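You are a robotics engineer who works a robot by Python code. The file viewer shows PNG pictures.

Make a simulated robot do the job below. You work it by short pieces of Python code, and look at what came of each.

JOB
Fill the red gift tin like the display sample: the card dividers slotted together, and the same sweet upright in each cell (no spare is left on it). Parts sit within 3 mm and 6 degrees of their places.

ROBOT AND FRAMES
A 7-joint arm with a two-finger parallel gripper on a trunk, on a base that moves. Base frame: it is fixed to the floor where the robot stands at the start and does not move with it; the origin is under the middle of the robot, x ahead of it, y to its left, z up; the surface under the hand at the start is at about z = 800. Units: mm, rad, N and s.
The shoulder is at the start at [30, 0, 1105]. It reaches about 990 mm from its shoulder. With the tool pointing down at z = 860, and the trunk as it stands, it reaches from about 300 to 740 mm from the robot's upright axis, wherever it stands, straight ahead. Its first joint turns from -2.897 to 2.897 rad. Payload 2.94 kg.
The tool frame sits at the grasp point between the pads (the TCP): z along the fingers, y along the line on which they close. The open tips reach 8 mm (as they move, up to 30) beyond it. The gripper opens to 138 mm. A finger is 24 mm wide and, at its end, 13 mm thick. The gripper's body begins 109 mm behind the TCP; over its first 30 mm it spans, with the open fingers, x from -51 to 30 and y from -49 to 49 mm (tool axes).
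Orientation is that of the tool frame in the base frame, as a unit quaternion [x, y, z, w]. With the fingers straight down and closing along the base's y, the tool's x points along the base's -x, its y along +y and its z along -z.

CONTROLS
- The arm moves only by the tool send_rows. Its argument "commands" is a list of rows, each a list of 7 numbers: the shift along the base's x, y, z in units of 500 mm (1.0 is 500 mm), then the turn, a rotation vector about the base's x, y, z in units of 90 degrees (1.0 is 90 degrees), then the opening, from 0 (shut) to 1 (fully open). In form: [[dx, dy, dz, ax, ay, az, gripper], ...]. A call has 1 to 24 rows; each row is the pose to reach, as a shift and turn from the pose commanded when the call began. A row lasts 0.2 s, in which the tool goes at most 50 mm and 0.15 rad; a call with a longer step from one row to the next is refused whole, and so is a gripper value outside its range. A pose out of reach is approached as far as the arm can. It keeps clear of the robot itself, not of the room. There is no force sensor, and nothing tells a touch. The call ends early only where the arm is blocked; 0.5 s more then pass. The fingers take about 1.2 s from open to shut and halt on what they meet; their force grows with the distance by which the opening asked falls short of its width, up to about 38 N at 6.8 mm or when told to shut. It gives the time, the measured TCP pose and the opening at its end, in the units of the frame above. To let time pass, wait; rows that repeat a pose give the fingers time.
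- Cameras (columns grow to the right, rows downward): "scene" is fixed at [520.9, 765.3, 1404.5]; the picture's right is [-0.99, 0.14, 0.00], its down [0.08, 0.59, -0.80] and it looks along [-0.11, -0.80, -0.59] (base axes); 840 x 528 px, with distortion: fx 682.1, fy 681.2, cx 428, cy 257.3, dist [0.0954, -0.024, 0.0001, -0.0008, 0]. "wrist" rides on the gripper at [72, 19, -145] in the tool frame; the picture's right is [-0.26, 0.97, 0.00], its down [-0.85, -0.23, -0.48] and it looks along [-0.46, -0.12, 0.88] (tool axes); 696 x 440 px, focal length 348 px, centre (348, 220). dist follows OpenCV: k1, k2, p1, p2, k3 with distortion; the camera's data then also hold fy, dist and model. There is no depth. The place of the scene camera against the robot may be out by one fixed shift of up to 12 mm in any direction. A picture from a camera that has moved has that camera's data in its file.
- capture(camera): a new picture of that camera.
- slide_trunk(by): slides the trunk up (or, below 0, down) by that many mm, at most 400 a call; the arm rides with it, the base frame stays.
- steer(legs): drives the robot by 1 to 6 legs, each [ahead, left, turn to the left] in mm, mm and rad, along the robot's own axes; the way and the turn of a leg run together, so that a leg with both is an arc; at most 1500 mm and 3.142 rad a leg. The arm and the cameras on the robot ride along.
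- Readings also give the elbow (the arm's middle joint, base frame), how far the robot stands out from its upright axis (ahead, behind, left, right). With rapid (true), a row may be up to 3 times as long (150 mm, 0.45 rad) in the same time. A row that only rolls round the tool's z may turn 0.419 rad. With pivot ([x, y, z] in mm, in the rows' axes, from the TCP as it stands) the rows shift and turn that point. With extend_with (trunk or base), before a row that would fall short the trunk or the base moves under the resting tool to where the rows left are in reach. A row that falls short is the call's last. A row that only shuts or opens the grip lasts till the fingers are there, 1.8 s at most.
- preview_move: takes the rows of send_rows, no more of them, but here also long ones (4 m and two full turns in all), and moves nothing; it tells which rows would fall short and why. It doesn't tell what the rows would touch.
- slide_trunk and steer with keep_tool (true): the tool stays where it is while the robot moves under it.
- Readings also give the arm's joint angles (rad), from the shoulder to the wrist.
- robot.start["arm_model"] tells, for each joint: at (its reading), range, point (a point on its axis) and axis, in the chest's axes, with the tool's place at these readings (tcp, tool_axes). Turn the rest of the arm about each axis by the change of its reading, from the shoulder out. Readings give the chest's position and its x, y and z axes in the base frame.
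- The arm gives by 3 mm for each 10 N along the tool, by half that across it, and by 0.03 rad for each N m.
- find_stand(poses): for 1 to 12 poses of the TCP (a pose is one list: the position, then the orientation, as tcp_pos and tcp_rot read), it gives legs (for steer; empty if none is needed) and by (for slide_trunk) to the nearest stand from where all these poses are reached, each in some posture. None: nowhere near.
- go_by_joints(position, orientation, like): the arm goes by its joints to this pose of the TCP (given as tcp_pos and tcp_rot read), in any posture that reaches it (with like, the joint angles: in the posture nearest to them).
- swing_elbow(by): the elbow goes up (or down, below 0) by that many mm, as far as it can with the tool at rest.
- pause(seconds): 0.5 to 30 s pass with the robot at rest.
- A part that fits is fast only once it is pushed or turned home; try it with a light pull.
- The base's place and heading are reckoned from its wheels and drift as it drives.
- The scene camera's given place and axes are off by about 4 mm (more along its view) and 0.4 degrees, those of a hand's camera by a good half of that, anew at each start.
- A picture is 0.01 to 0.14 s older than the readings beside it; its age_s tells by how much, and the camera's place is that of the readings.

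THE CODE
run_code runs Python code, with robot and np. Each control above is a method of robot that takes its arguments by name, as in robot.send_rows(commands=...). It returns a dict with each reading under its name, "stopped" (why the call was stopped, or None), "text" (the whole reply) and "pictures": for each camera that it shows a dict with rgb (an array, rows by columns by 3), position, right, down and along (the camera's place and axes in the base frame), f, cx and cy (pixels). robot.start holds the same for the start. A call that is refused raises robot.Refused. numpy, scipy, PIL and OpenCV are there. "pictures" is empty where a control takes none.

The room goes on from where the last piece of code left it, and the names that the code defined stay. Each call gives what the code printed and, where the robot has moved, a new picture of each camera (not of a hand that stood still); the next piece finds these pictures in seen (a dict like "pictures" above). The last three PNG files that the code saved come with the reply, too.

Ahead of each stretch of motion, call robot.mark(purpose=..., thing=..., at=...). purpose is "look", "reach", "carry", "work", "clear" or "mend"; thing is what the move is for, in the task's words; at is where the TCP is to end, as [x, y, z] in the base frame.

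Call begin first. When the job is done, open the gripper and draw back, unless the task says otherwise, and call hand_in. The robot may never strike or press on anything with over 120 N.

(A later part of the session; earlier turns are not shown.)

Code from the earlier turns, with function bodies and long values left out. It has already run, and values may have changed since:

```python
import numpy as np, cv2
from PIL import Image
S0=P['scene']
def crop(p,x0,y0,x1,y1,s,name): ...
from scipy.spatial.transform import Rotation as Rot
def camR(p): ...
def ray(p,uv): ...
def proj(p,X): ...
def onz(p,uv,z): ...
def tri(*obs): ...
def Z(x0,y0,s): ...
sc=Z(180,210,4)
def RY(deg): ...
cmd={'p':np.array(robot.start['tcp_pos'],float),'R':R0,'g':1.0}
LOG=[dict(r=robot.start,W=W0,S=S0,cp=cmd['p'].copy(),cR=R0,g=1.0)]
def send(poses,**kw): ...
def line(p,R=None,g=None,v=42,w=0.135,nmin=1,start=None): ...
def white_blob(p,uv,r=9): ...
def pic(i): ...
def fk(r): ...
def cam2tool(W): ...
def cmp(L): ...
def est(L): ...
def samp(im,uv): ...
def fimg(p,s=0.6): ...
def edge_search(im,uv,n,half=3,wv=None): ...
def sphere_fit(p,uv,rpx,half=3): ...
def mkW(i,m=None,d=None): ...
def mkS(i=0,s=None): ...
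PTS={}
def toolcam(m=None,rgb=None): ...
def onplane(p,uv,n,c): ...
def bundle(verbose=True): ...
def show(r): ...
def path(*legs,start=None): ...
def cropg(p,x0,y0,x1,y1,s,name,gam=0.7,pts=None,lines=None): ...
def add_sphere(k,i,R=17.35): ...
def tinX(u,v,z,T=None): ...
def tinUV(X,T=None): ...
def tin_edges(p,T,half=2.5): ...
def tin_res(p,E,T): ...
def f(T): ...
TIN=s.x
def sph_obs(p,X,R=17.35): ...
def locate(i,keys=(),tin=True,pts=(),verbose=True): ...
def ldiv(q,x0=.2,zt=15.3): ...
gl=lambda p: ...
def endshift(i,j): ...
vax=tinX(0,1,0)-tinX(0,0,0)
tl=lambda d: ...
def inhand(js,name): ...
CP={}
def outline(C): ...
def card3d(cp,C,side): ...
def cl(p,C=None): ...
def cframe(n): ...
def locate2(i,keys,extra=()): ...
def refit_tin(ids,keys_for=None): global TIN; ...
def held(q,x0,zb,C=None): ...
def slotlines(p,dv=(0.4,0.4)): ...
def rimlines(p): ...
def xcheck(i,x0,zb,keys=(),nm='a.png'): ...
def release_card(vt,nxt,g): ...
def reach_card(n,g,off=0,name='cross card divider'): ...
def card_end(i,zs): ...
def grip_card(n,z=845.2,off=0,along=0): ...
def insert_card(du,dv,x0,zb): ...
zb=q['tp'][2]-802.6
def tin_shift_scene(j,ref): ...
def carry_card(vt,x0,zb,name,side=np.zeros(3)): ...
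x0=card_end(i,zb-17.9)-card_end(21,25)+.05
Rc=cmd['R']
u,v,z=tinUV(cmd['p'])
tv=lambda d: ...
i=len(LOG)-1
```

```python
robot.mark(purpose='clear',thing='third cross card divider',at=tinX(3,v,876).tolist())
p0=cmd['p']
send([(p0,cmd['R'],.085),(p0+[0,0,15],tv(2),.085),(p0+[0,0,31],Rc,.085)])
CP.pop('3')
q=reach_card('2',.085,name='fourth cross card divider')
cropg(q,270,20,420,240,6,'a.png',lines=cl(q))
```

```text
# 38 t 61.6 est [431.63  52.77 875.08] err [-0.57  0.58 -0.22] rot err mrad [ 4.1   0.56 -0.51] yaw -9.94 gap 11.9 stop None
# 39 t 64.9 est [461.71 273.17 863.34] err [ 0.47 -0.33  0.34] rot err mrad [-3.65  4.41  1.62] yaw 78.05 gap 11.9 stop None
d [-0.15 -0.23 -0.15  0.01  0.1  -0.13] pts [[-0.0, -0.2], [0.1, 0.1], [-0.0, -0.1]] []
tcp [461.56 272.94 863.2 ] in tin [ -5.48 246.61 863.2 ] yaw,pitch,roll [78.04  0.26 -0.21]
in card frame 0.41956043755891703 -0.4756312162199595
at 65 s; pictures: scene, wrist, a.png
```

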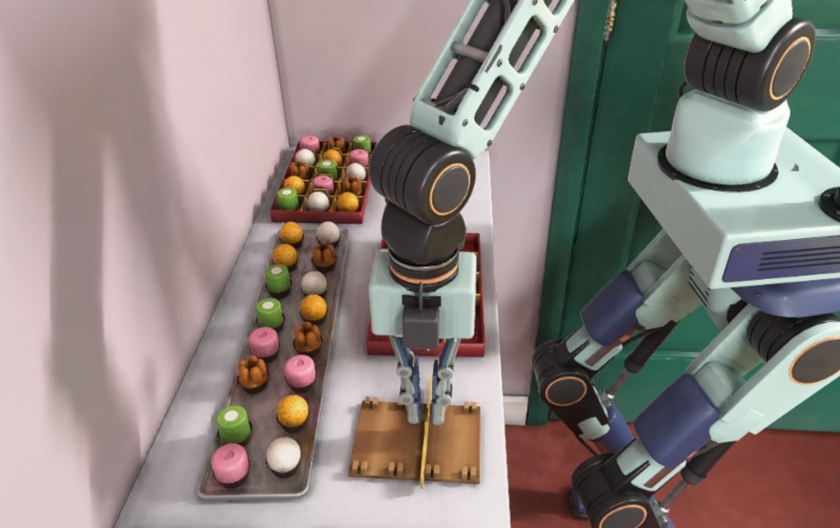

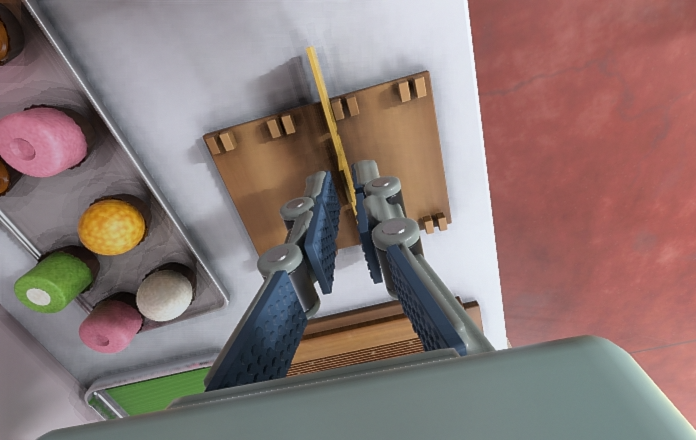

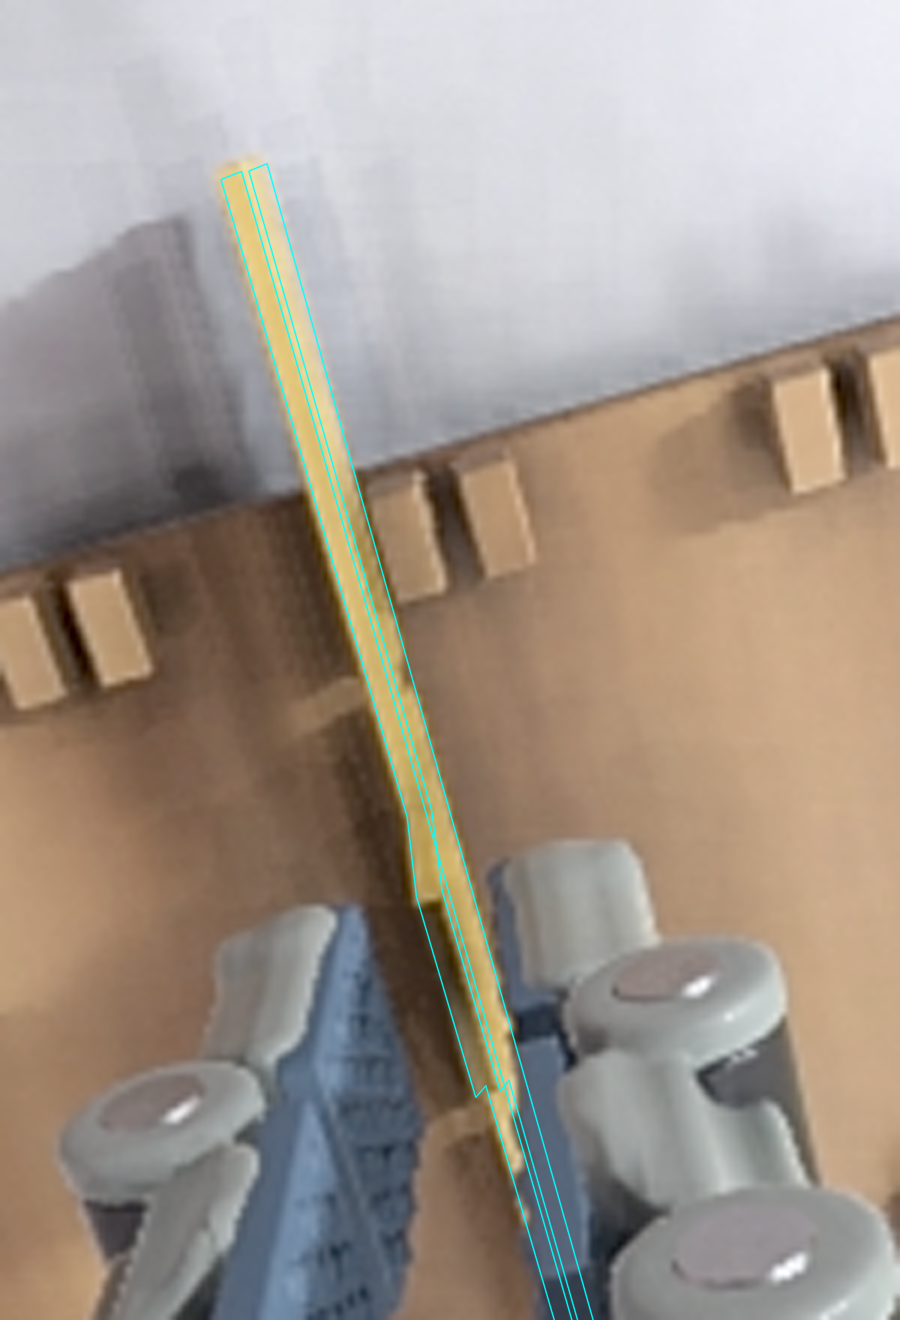

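```python
r,zb,xe=grip_card('2',off=.3,along=-.3);print(zb,xe)
assert 1.5<r['finger_gap']<3.5
x0=xe-card_end(19,25)+.2;vt=72.6+.1
Rc=RY(-TIN[2])
robot.mark(purpose='carry',thing='fourth cross card divider',at=tinX(x0,vt,800+zb).tolist())
p0=cmd['p'];h=819.1+zb+3;u=-1.35+x0+1.3
r=send(path(dict(p=p0+[0,0,14]),dict(p=p0+[0,-4,44]),dict(p=tinX(u,vt+12,h+26),R=tv(-2.5),w=.14),dict(p=tinX(u,vt+2,h+15)),dict(p=tinX(u,vt,h+7)),dict(p=tinX(u,vt,h+2.5))))
i=len(LOG)-1
x0=card_end(i,zb-17.9)-card_end(21,25)+.05;print(x0)
q=xcheck(i,x0,zb,[])
```

```text
# 40 t 66.5 est [461.71 273.28 845.8 ] err [0.23 0.14 0.6 ] rot err mrad [-3.41  4.96  0.17] yaw 77.96 gap 2.6 stop None
43.201131014951216 70.60000000000012
# 41 t 70.2 est [436.97 100.75 868.18] err [-0.4   0.12  0.37] rot err mrad [-3.12 -0.32  1.21] yaw -9.85 gap 2.6 stop None
0.4833333333333371
d [-0.45  0.52 -0.17  0.13 -0.15 -0.56] pts [] [((0, 1), 33, [0.12, 0.15]), ((1, 1), 40, [-0.05, 0.0]), ((1, -1), 35, [0.27, -0.24])]
tcp [436.52 101.26 868.  ] in tin [ -0.59  73.18 868.  ] yaw,pitch,roll [-9.88 -2.49 -0.6 ]
card ends/bottom [[-69.53, 73.0, 821.68], [-23.32, 73.04, 823.74], [25.03, 73.08, 825.9], [71.23, 73.11, 827.97]]
at 70 s; pictures: scene, wrist, a.png
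```

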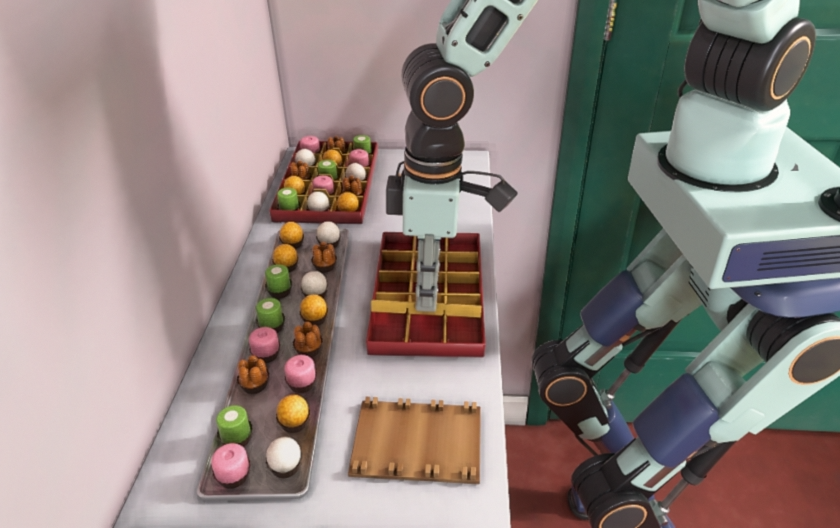

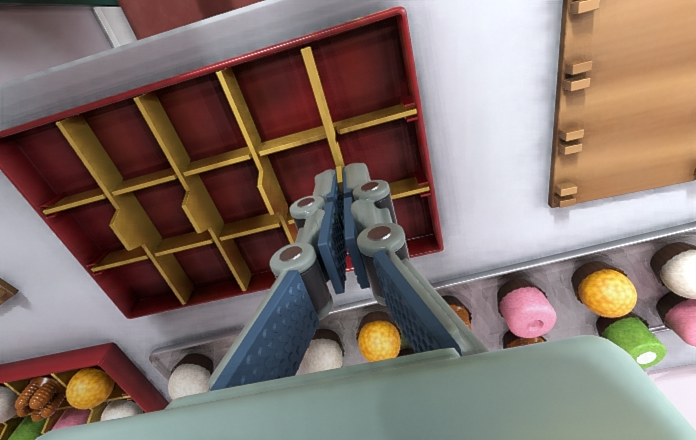

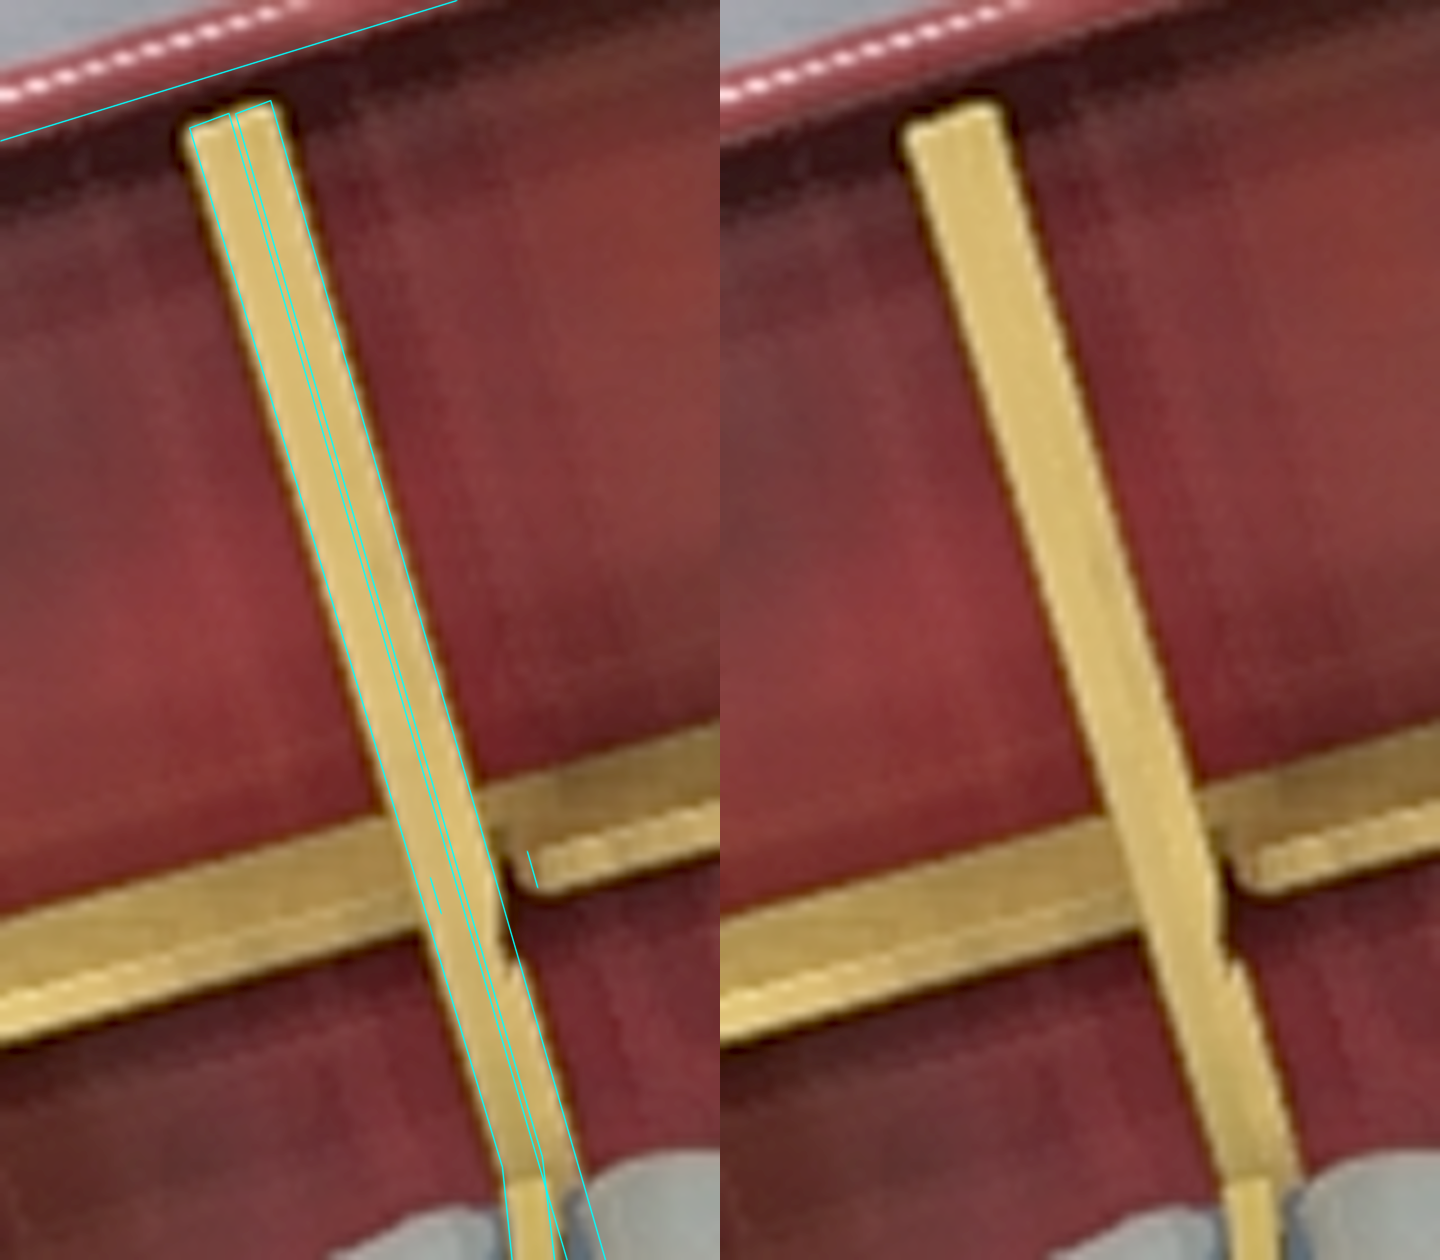

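```python
dlt=cmd['p']-q['tp'];print(dlt)
def near_pose(un,zn,th):
    R=tv(th);return (tinX(un,73.05,zn)-R.apply([70.45+x0,0,zb])+dlt*[1,1,0],R,0)
r=send([near_pose(-70.0,818.3,-2.5),near_pose(-71.15,815.8,-2.5),near_pose(-71.2,814.8,-1.7),near_pose(-71.15,812.5,-.8),near_pose(-70.9,810,0)])
i=len(LOG)-1
q=xcheck(i,x0,zb,[])
cropg(mkS(i),365,190,495,360,7,'b.png')
```

```text
[ 0.85 -0.63 -0.2 ]
# 42 t 71.5 est [438.24  99.27 853.59] err [ 0.28 -1.12  0.39] rot err mrad [0.28 2.11 0.86] yaw -9.86 gap 2.6 stop None
d [-1.06  0.68 -0.    0.16 -0.13 -1.7 ] pts [] [((0, 1), 27, [0.28, 0.11]), ((0, -1), 34, [-0.23, 0.04]), ((1, 1), 40, [-0.09, -0.01]), ((1, -1), 31, [0.22, -0.25])]
tcp [437.17  99.95 853.59] in tin [  0.28  72.   853.59] yaw,pitch,roll [-9.96  0.11  0.03]
card ends/bottom [[-70.74, 72.07, 810.54], [-24.49, 72.03, 810.44], [23.91, 71.99, 810.34], [70.16, 71.95, 810.25]]
at 72 s; pictures: scene, wrist, a.png, b.png
```

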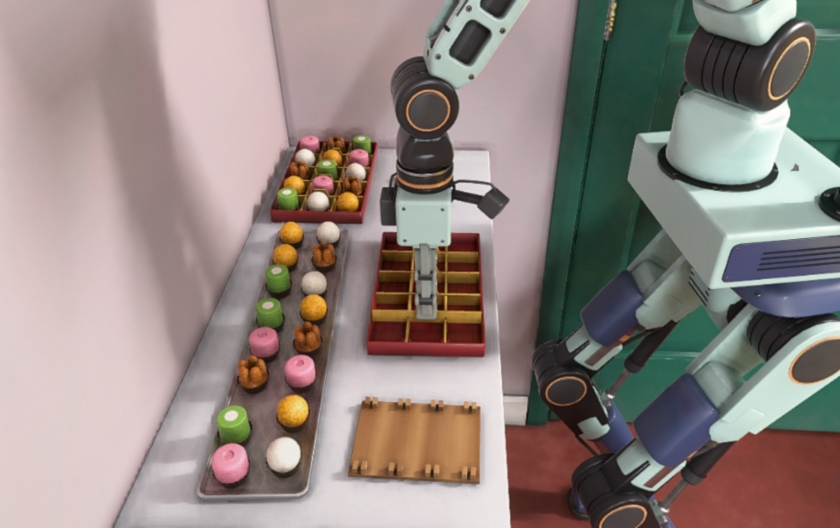

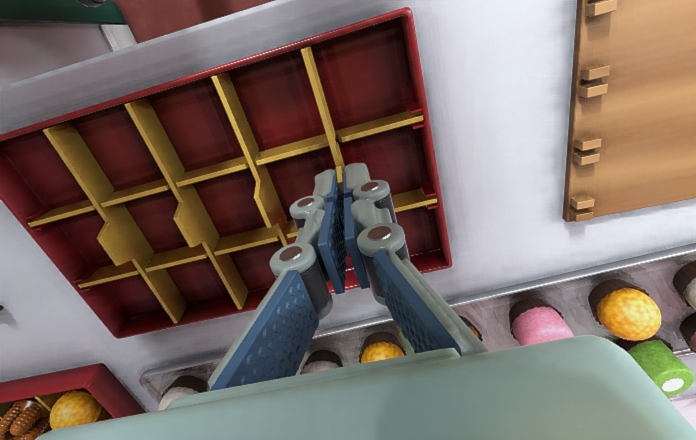

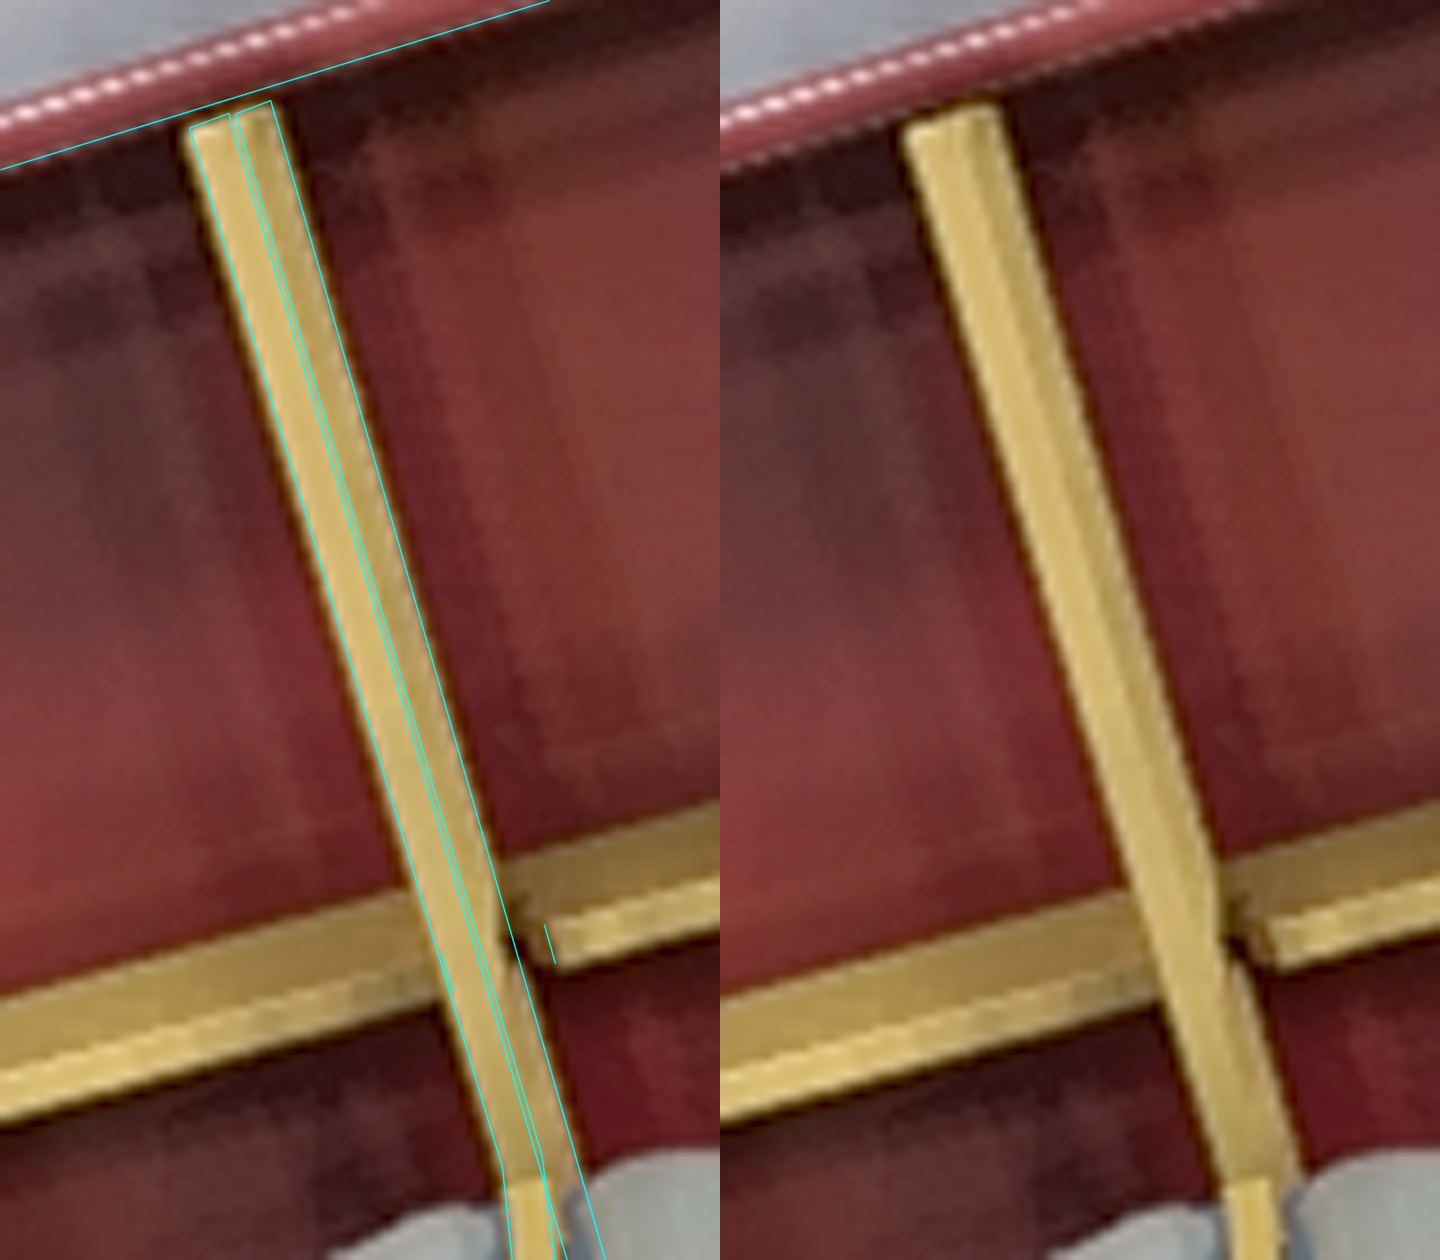

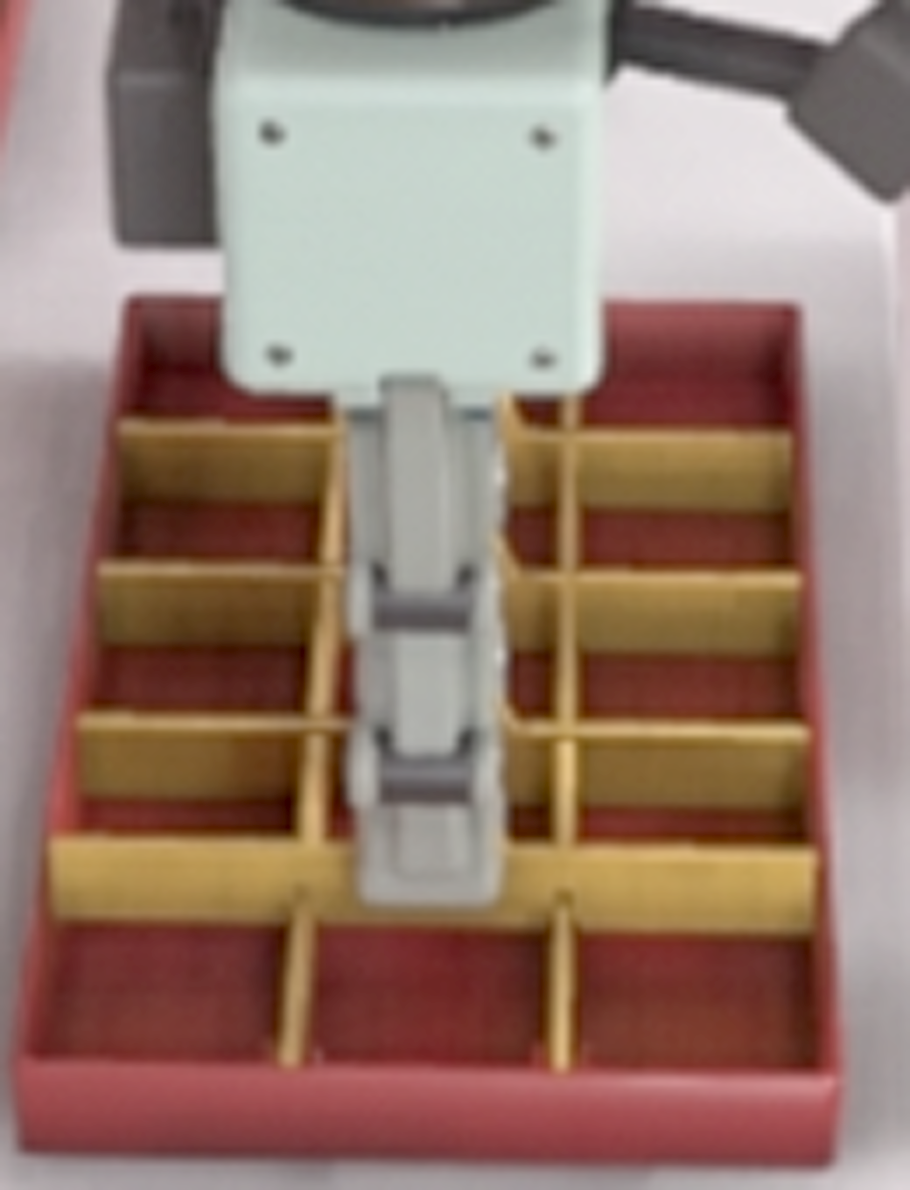

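```python
u,v,z=tinUV(cmd['p'])
r=send([(tinX(u+.1,v+.8,zb+h),Rc,0) for h in(805,801,798.2)])
i=len(LOG)-1
q=xcheck(i,x0,zb,[])
cropg(mkS(i),365,190,495,360,7,'b.png')
```

```text
# 43 t 72.4 est [438.27 100.86 844.7 ] err [ 0.08 -0.3   3.3 ] rot err mrad [1.19 3.94 1.37] yaw -9.83 gap 2.6 stop None
d [-1.1   0.56 -0.77  0.41 -0.15 -1.18] pts [] [((0, 1), 27, [0.23, -0.01]), ((0, -1), 32, [-0.12, 0.03]), ((1, 1), 40, [-0.02, 0.04]), ((1, -1), 27, [0.29, -0.23])]
tcp [437.17 101.42 843.93] in tin [  0.02  73.45 843.93] yaw,pitch,roll [-9.9   0.22  0.09]
card ends/bottom [[-71.08, 73.47, 801.01], [-24.83, 73.48, 800.83], [23.57, 73.49, 800.63], [69.82, 73.5, 800.45]]
at 72 s; pictures: scene, wrist, a.png, b.png
```

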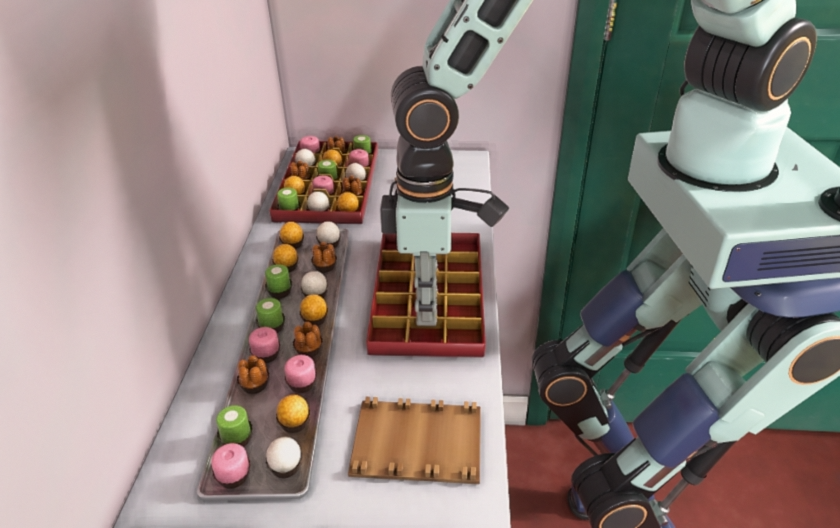

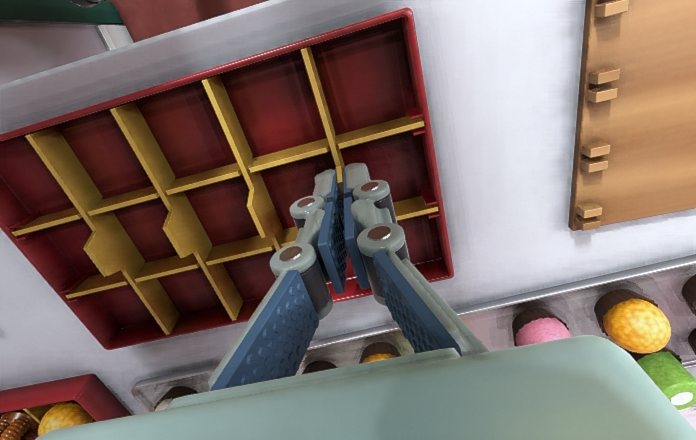

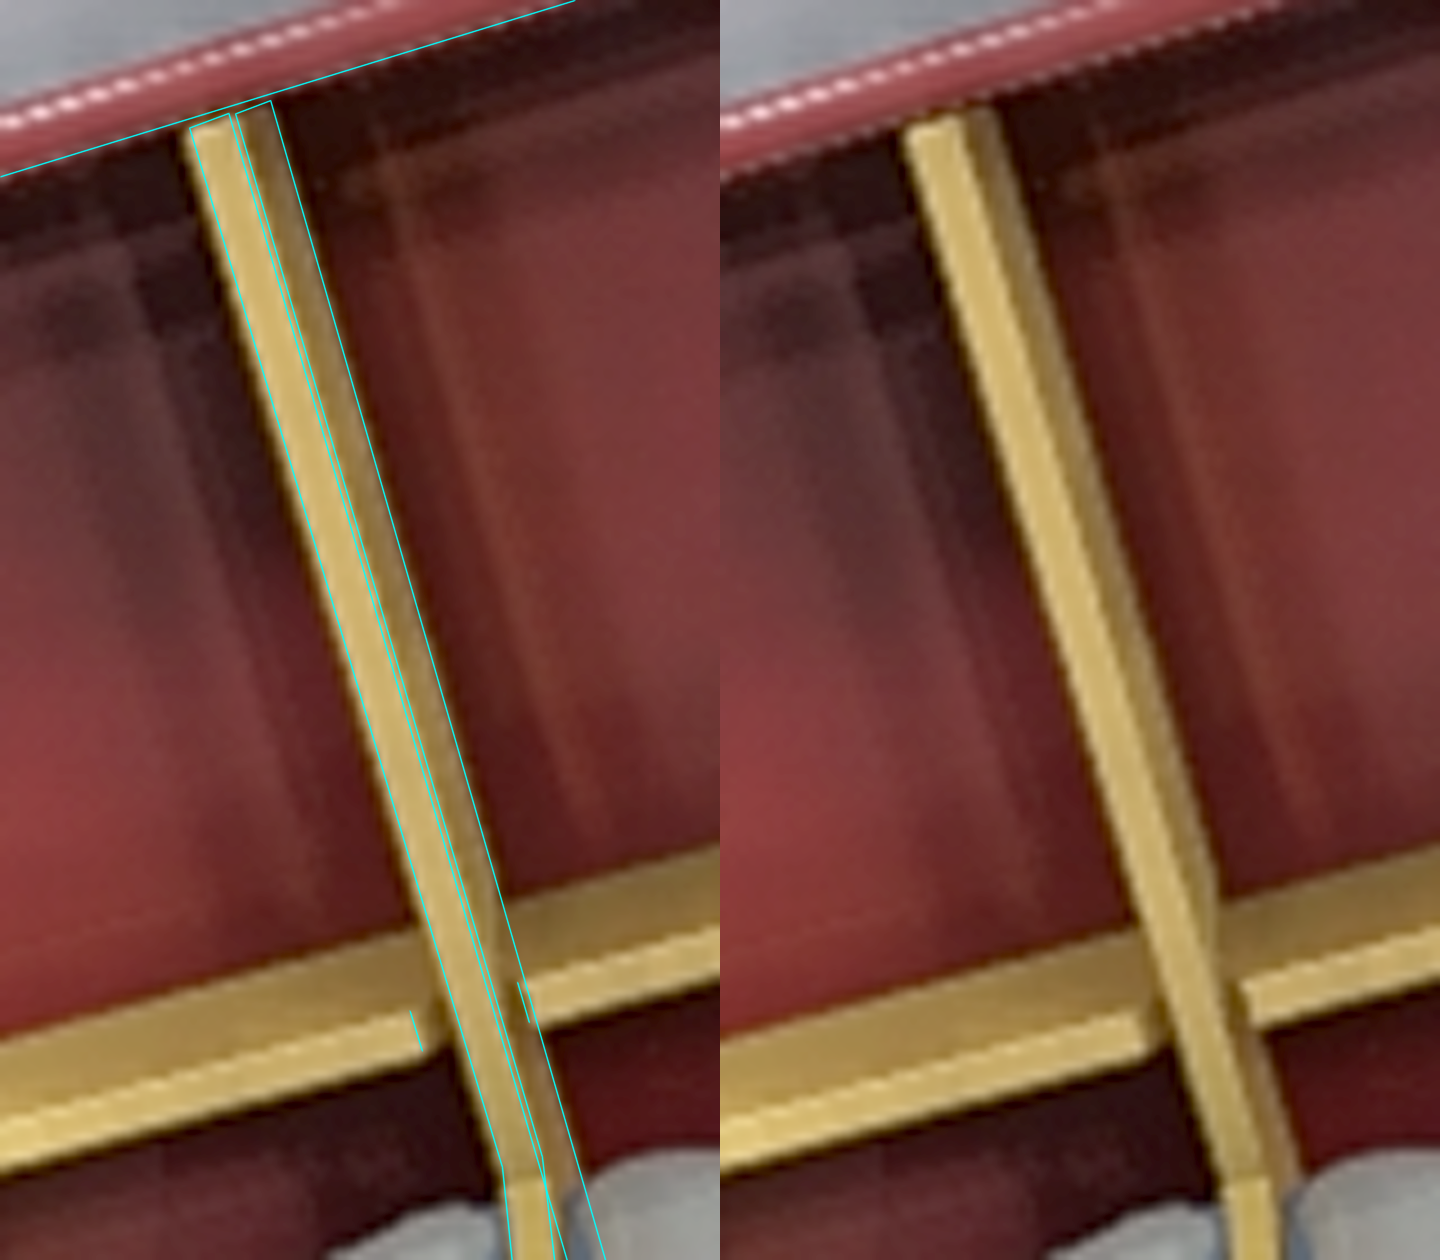

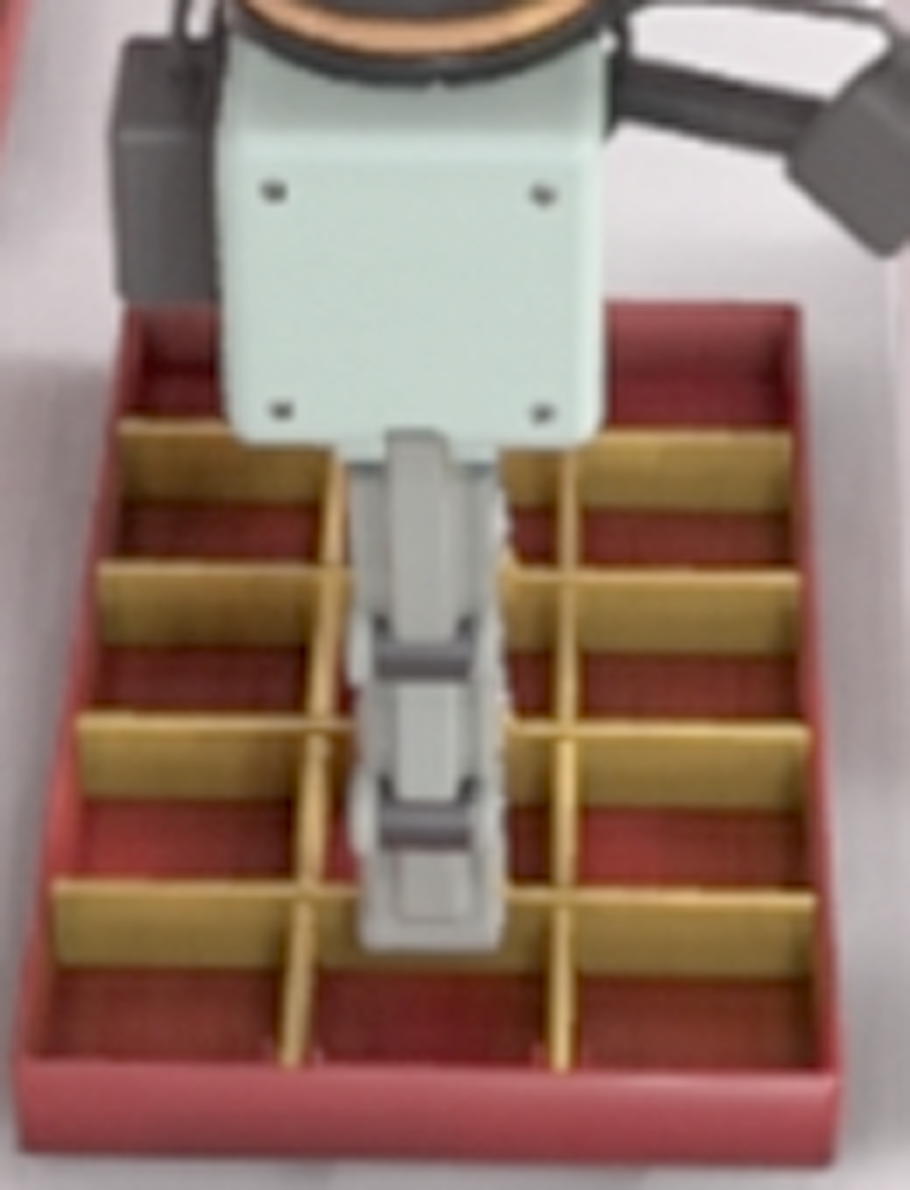

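```python
for j in (5,8,11,15):
    locate(j,['wT2','oT3','gT2'],tin=False,verbose=False)
cropg(LOG[25]['W'],0,30,270,340,4.5,'a.png')
cropg(LOG[4]['W'],0,100,270,410,4.5,'b.png')
cropg(LOG[16]['W'],0,100,250,390,4.5,'c.png')
```

```text
at 72 s; pictures: a.png, b.png, c.png
```

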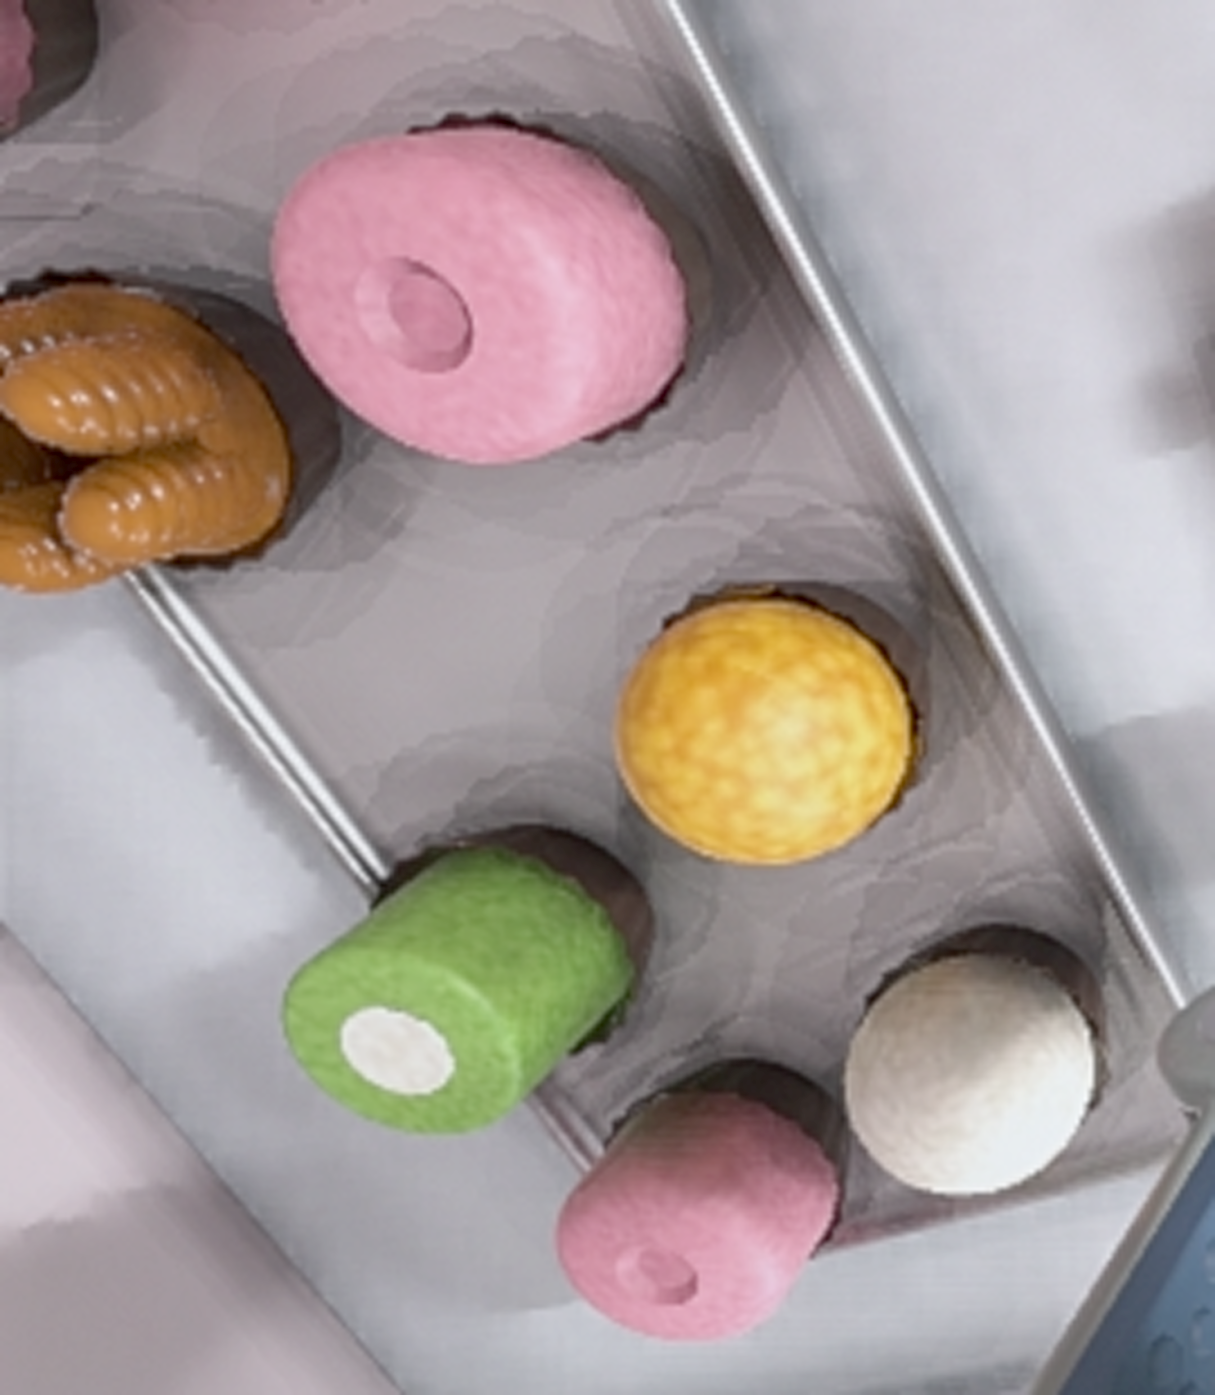

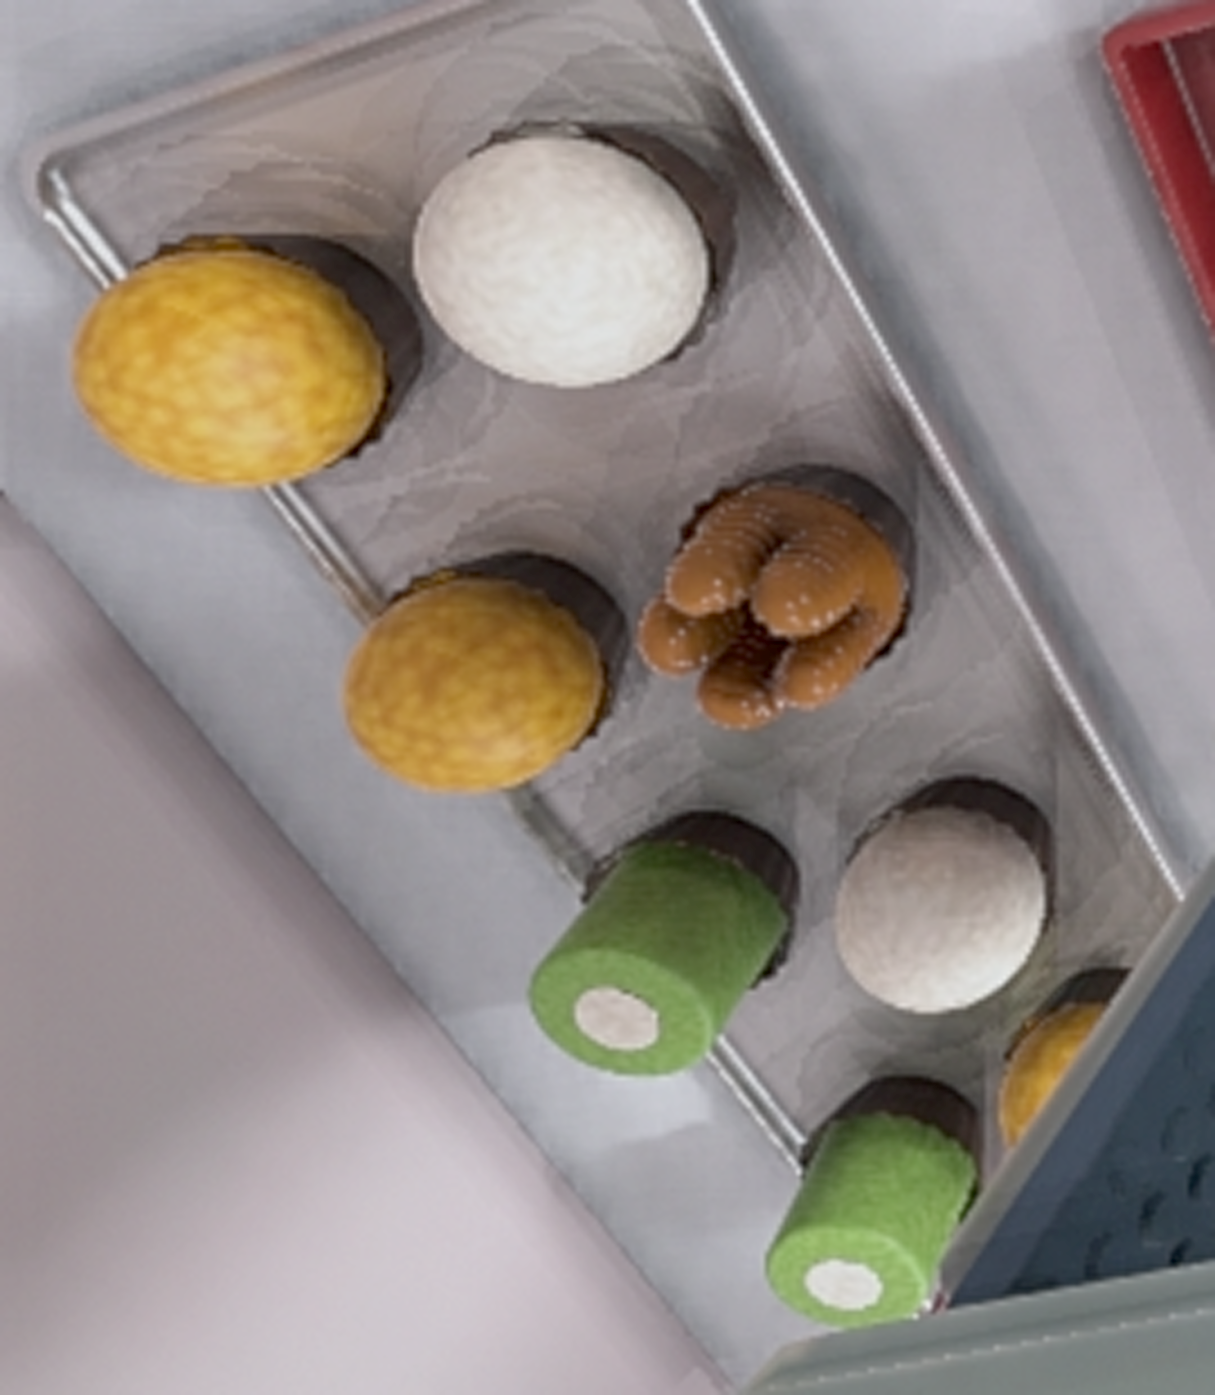

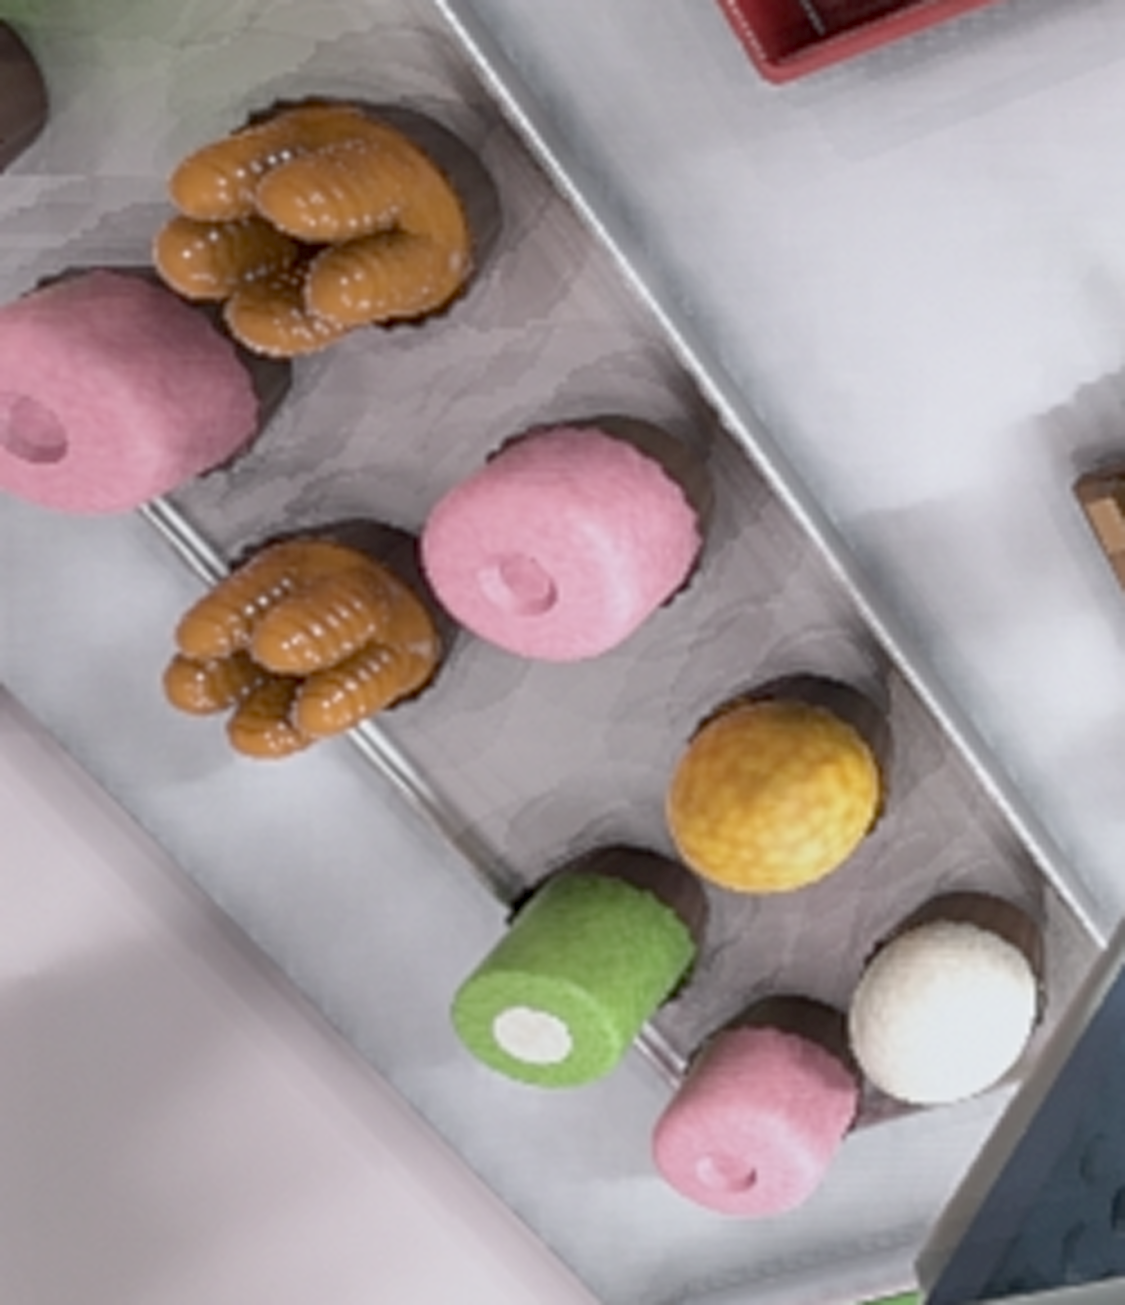

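```python
def tile(items,s,name,w=80):
    ims=[]
    for j,(x,y) in items:
        im=(LOG[j]['W'] if j!='S' else S0)['rgb'];pad=np.pad(im,((100,100),(100,100),(0,0)))
        ims.append(cv2.resize(pad[y+100:y+100+w,x+100:x+100+w],None,fx=s,fy=s,interpolation=cv2.INTER_CUBIC))
    while len(ims)%3: ims.append(np.zeros_like(ims[0]))
    A=np.vstack([np.hstack(ims[k:k+3]) for k in range(0,len(ims),3)])
    Image.fromarray((255*(A/255.)**.75).astype(np.uint8)).save(name)
TL=[(1,(270,220)),(0,(256,195)),(15,(145,295)),(0,(386,180)),(0,(430,210)),(15,(125,350)),(2,(172,140)),(1,(110,98)),(1,(18,142))]
tile(TL,6,'a.png')
p25=Z(0,30,4.5);p4=Z(0,100,4.5)
w25,w16,w4=mkW(25),mkW(16),mkW(4)
for p,uv in[(w25,p25(5,930)),(w25,p25(400,1390)),(w4,p4(5,500)),(w4,p4(730,1385)),(w16,p4(5,692)),(w16,p4(600,1298))]:
    X=onz(p,uv,797);print('wall',X,tinUV(X))
for k,o in {'pT1':[(w25,p25(415,315)),(w16,p4(517,585)),(mkS(),sc(479,612))],'pT2':[(w16,p4(28,428)),(mkS(),sc(331,497))],'pT3':[(w25,p25(658,1277)),(w16,p4(727,1173)),(mkS(),sc(192,977))]}.items():
    X,e_=tri(*o);PTS[k]=X;print(k,X,e_)
```

```text
wall [755.09 215.84 797.  ] [293.51 240.88 797.  ]
wall [773.7 319.7 797. ] [293.96 346.4  797.  ]
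wall [ 694.17 -115.27  797.  ] [290.48 -95.77 797.  ]
wall [739.59 131.14 797.  ] [292.81 154.78 797.  ]
wall [743.96 150.84 797.  ] [293.73 174.93 797.  ]
wall [777.29 341.8  797.  ] [293.69 368.78 797.  ]
pT1 [597.94 177.92 837.04] [0.17 0.29 0.4 ]
pT2 [642.9  121.69 836.53] [0.01 0.01]
pT3 [666.29 296.37 836.84] [0.16 0.28 0.44]
at 72 s; pictures: a.png
```

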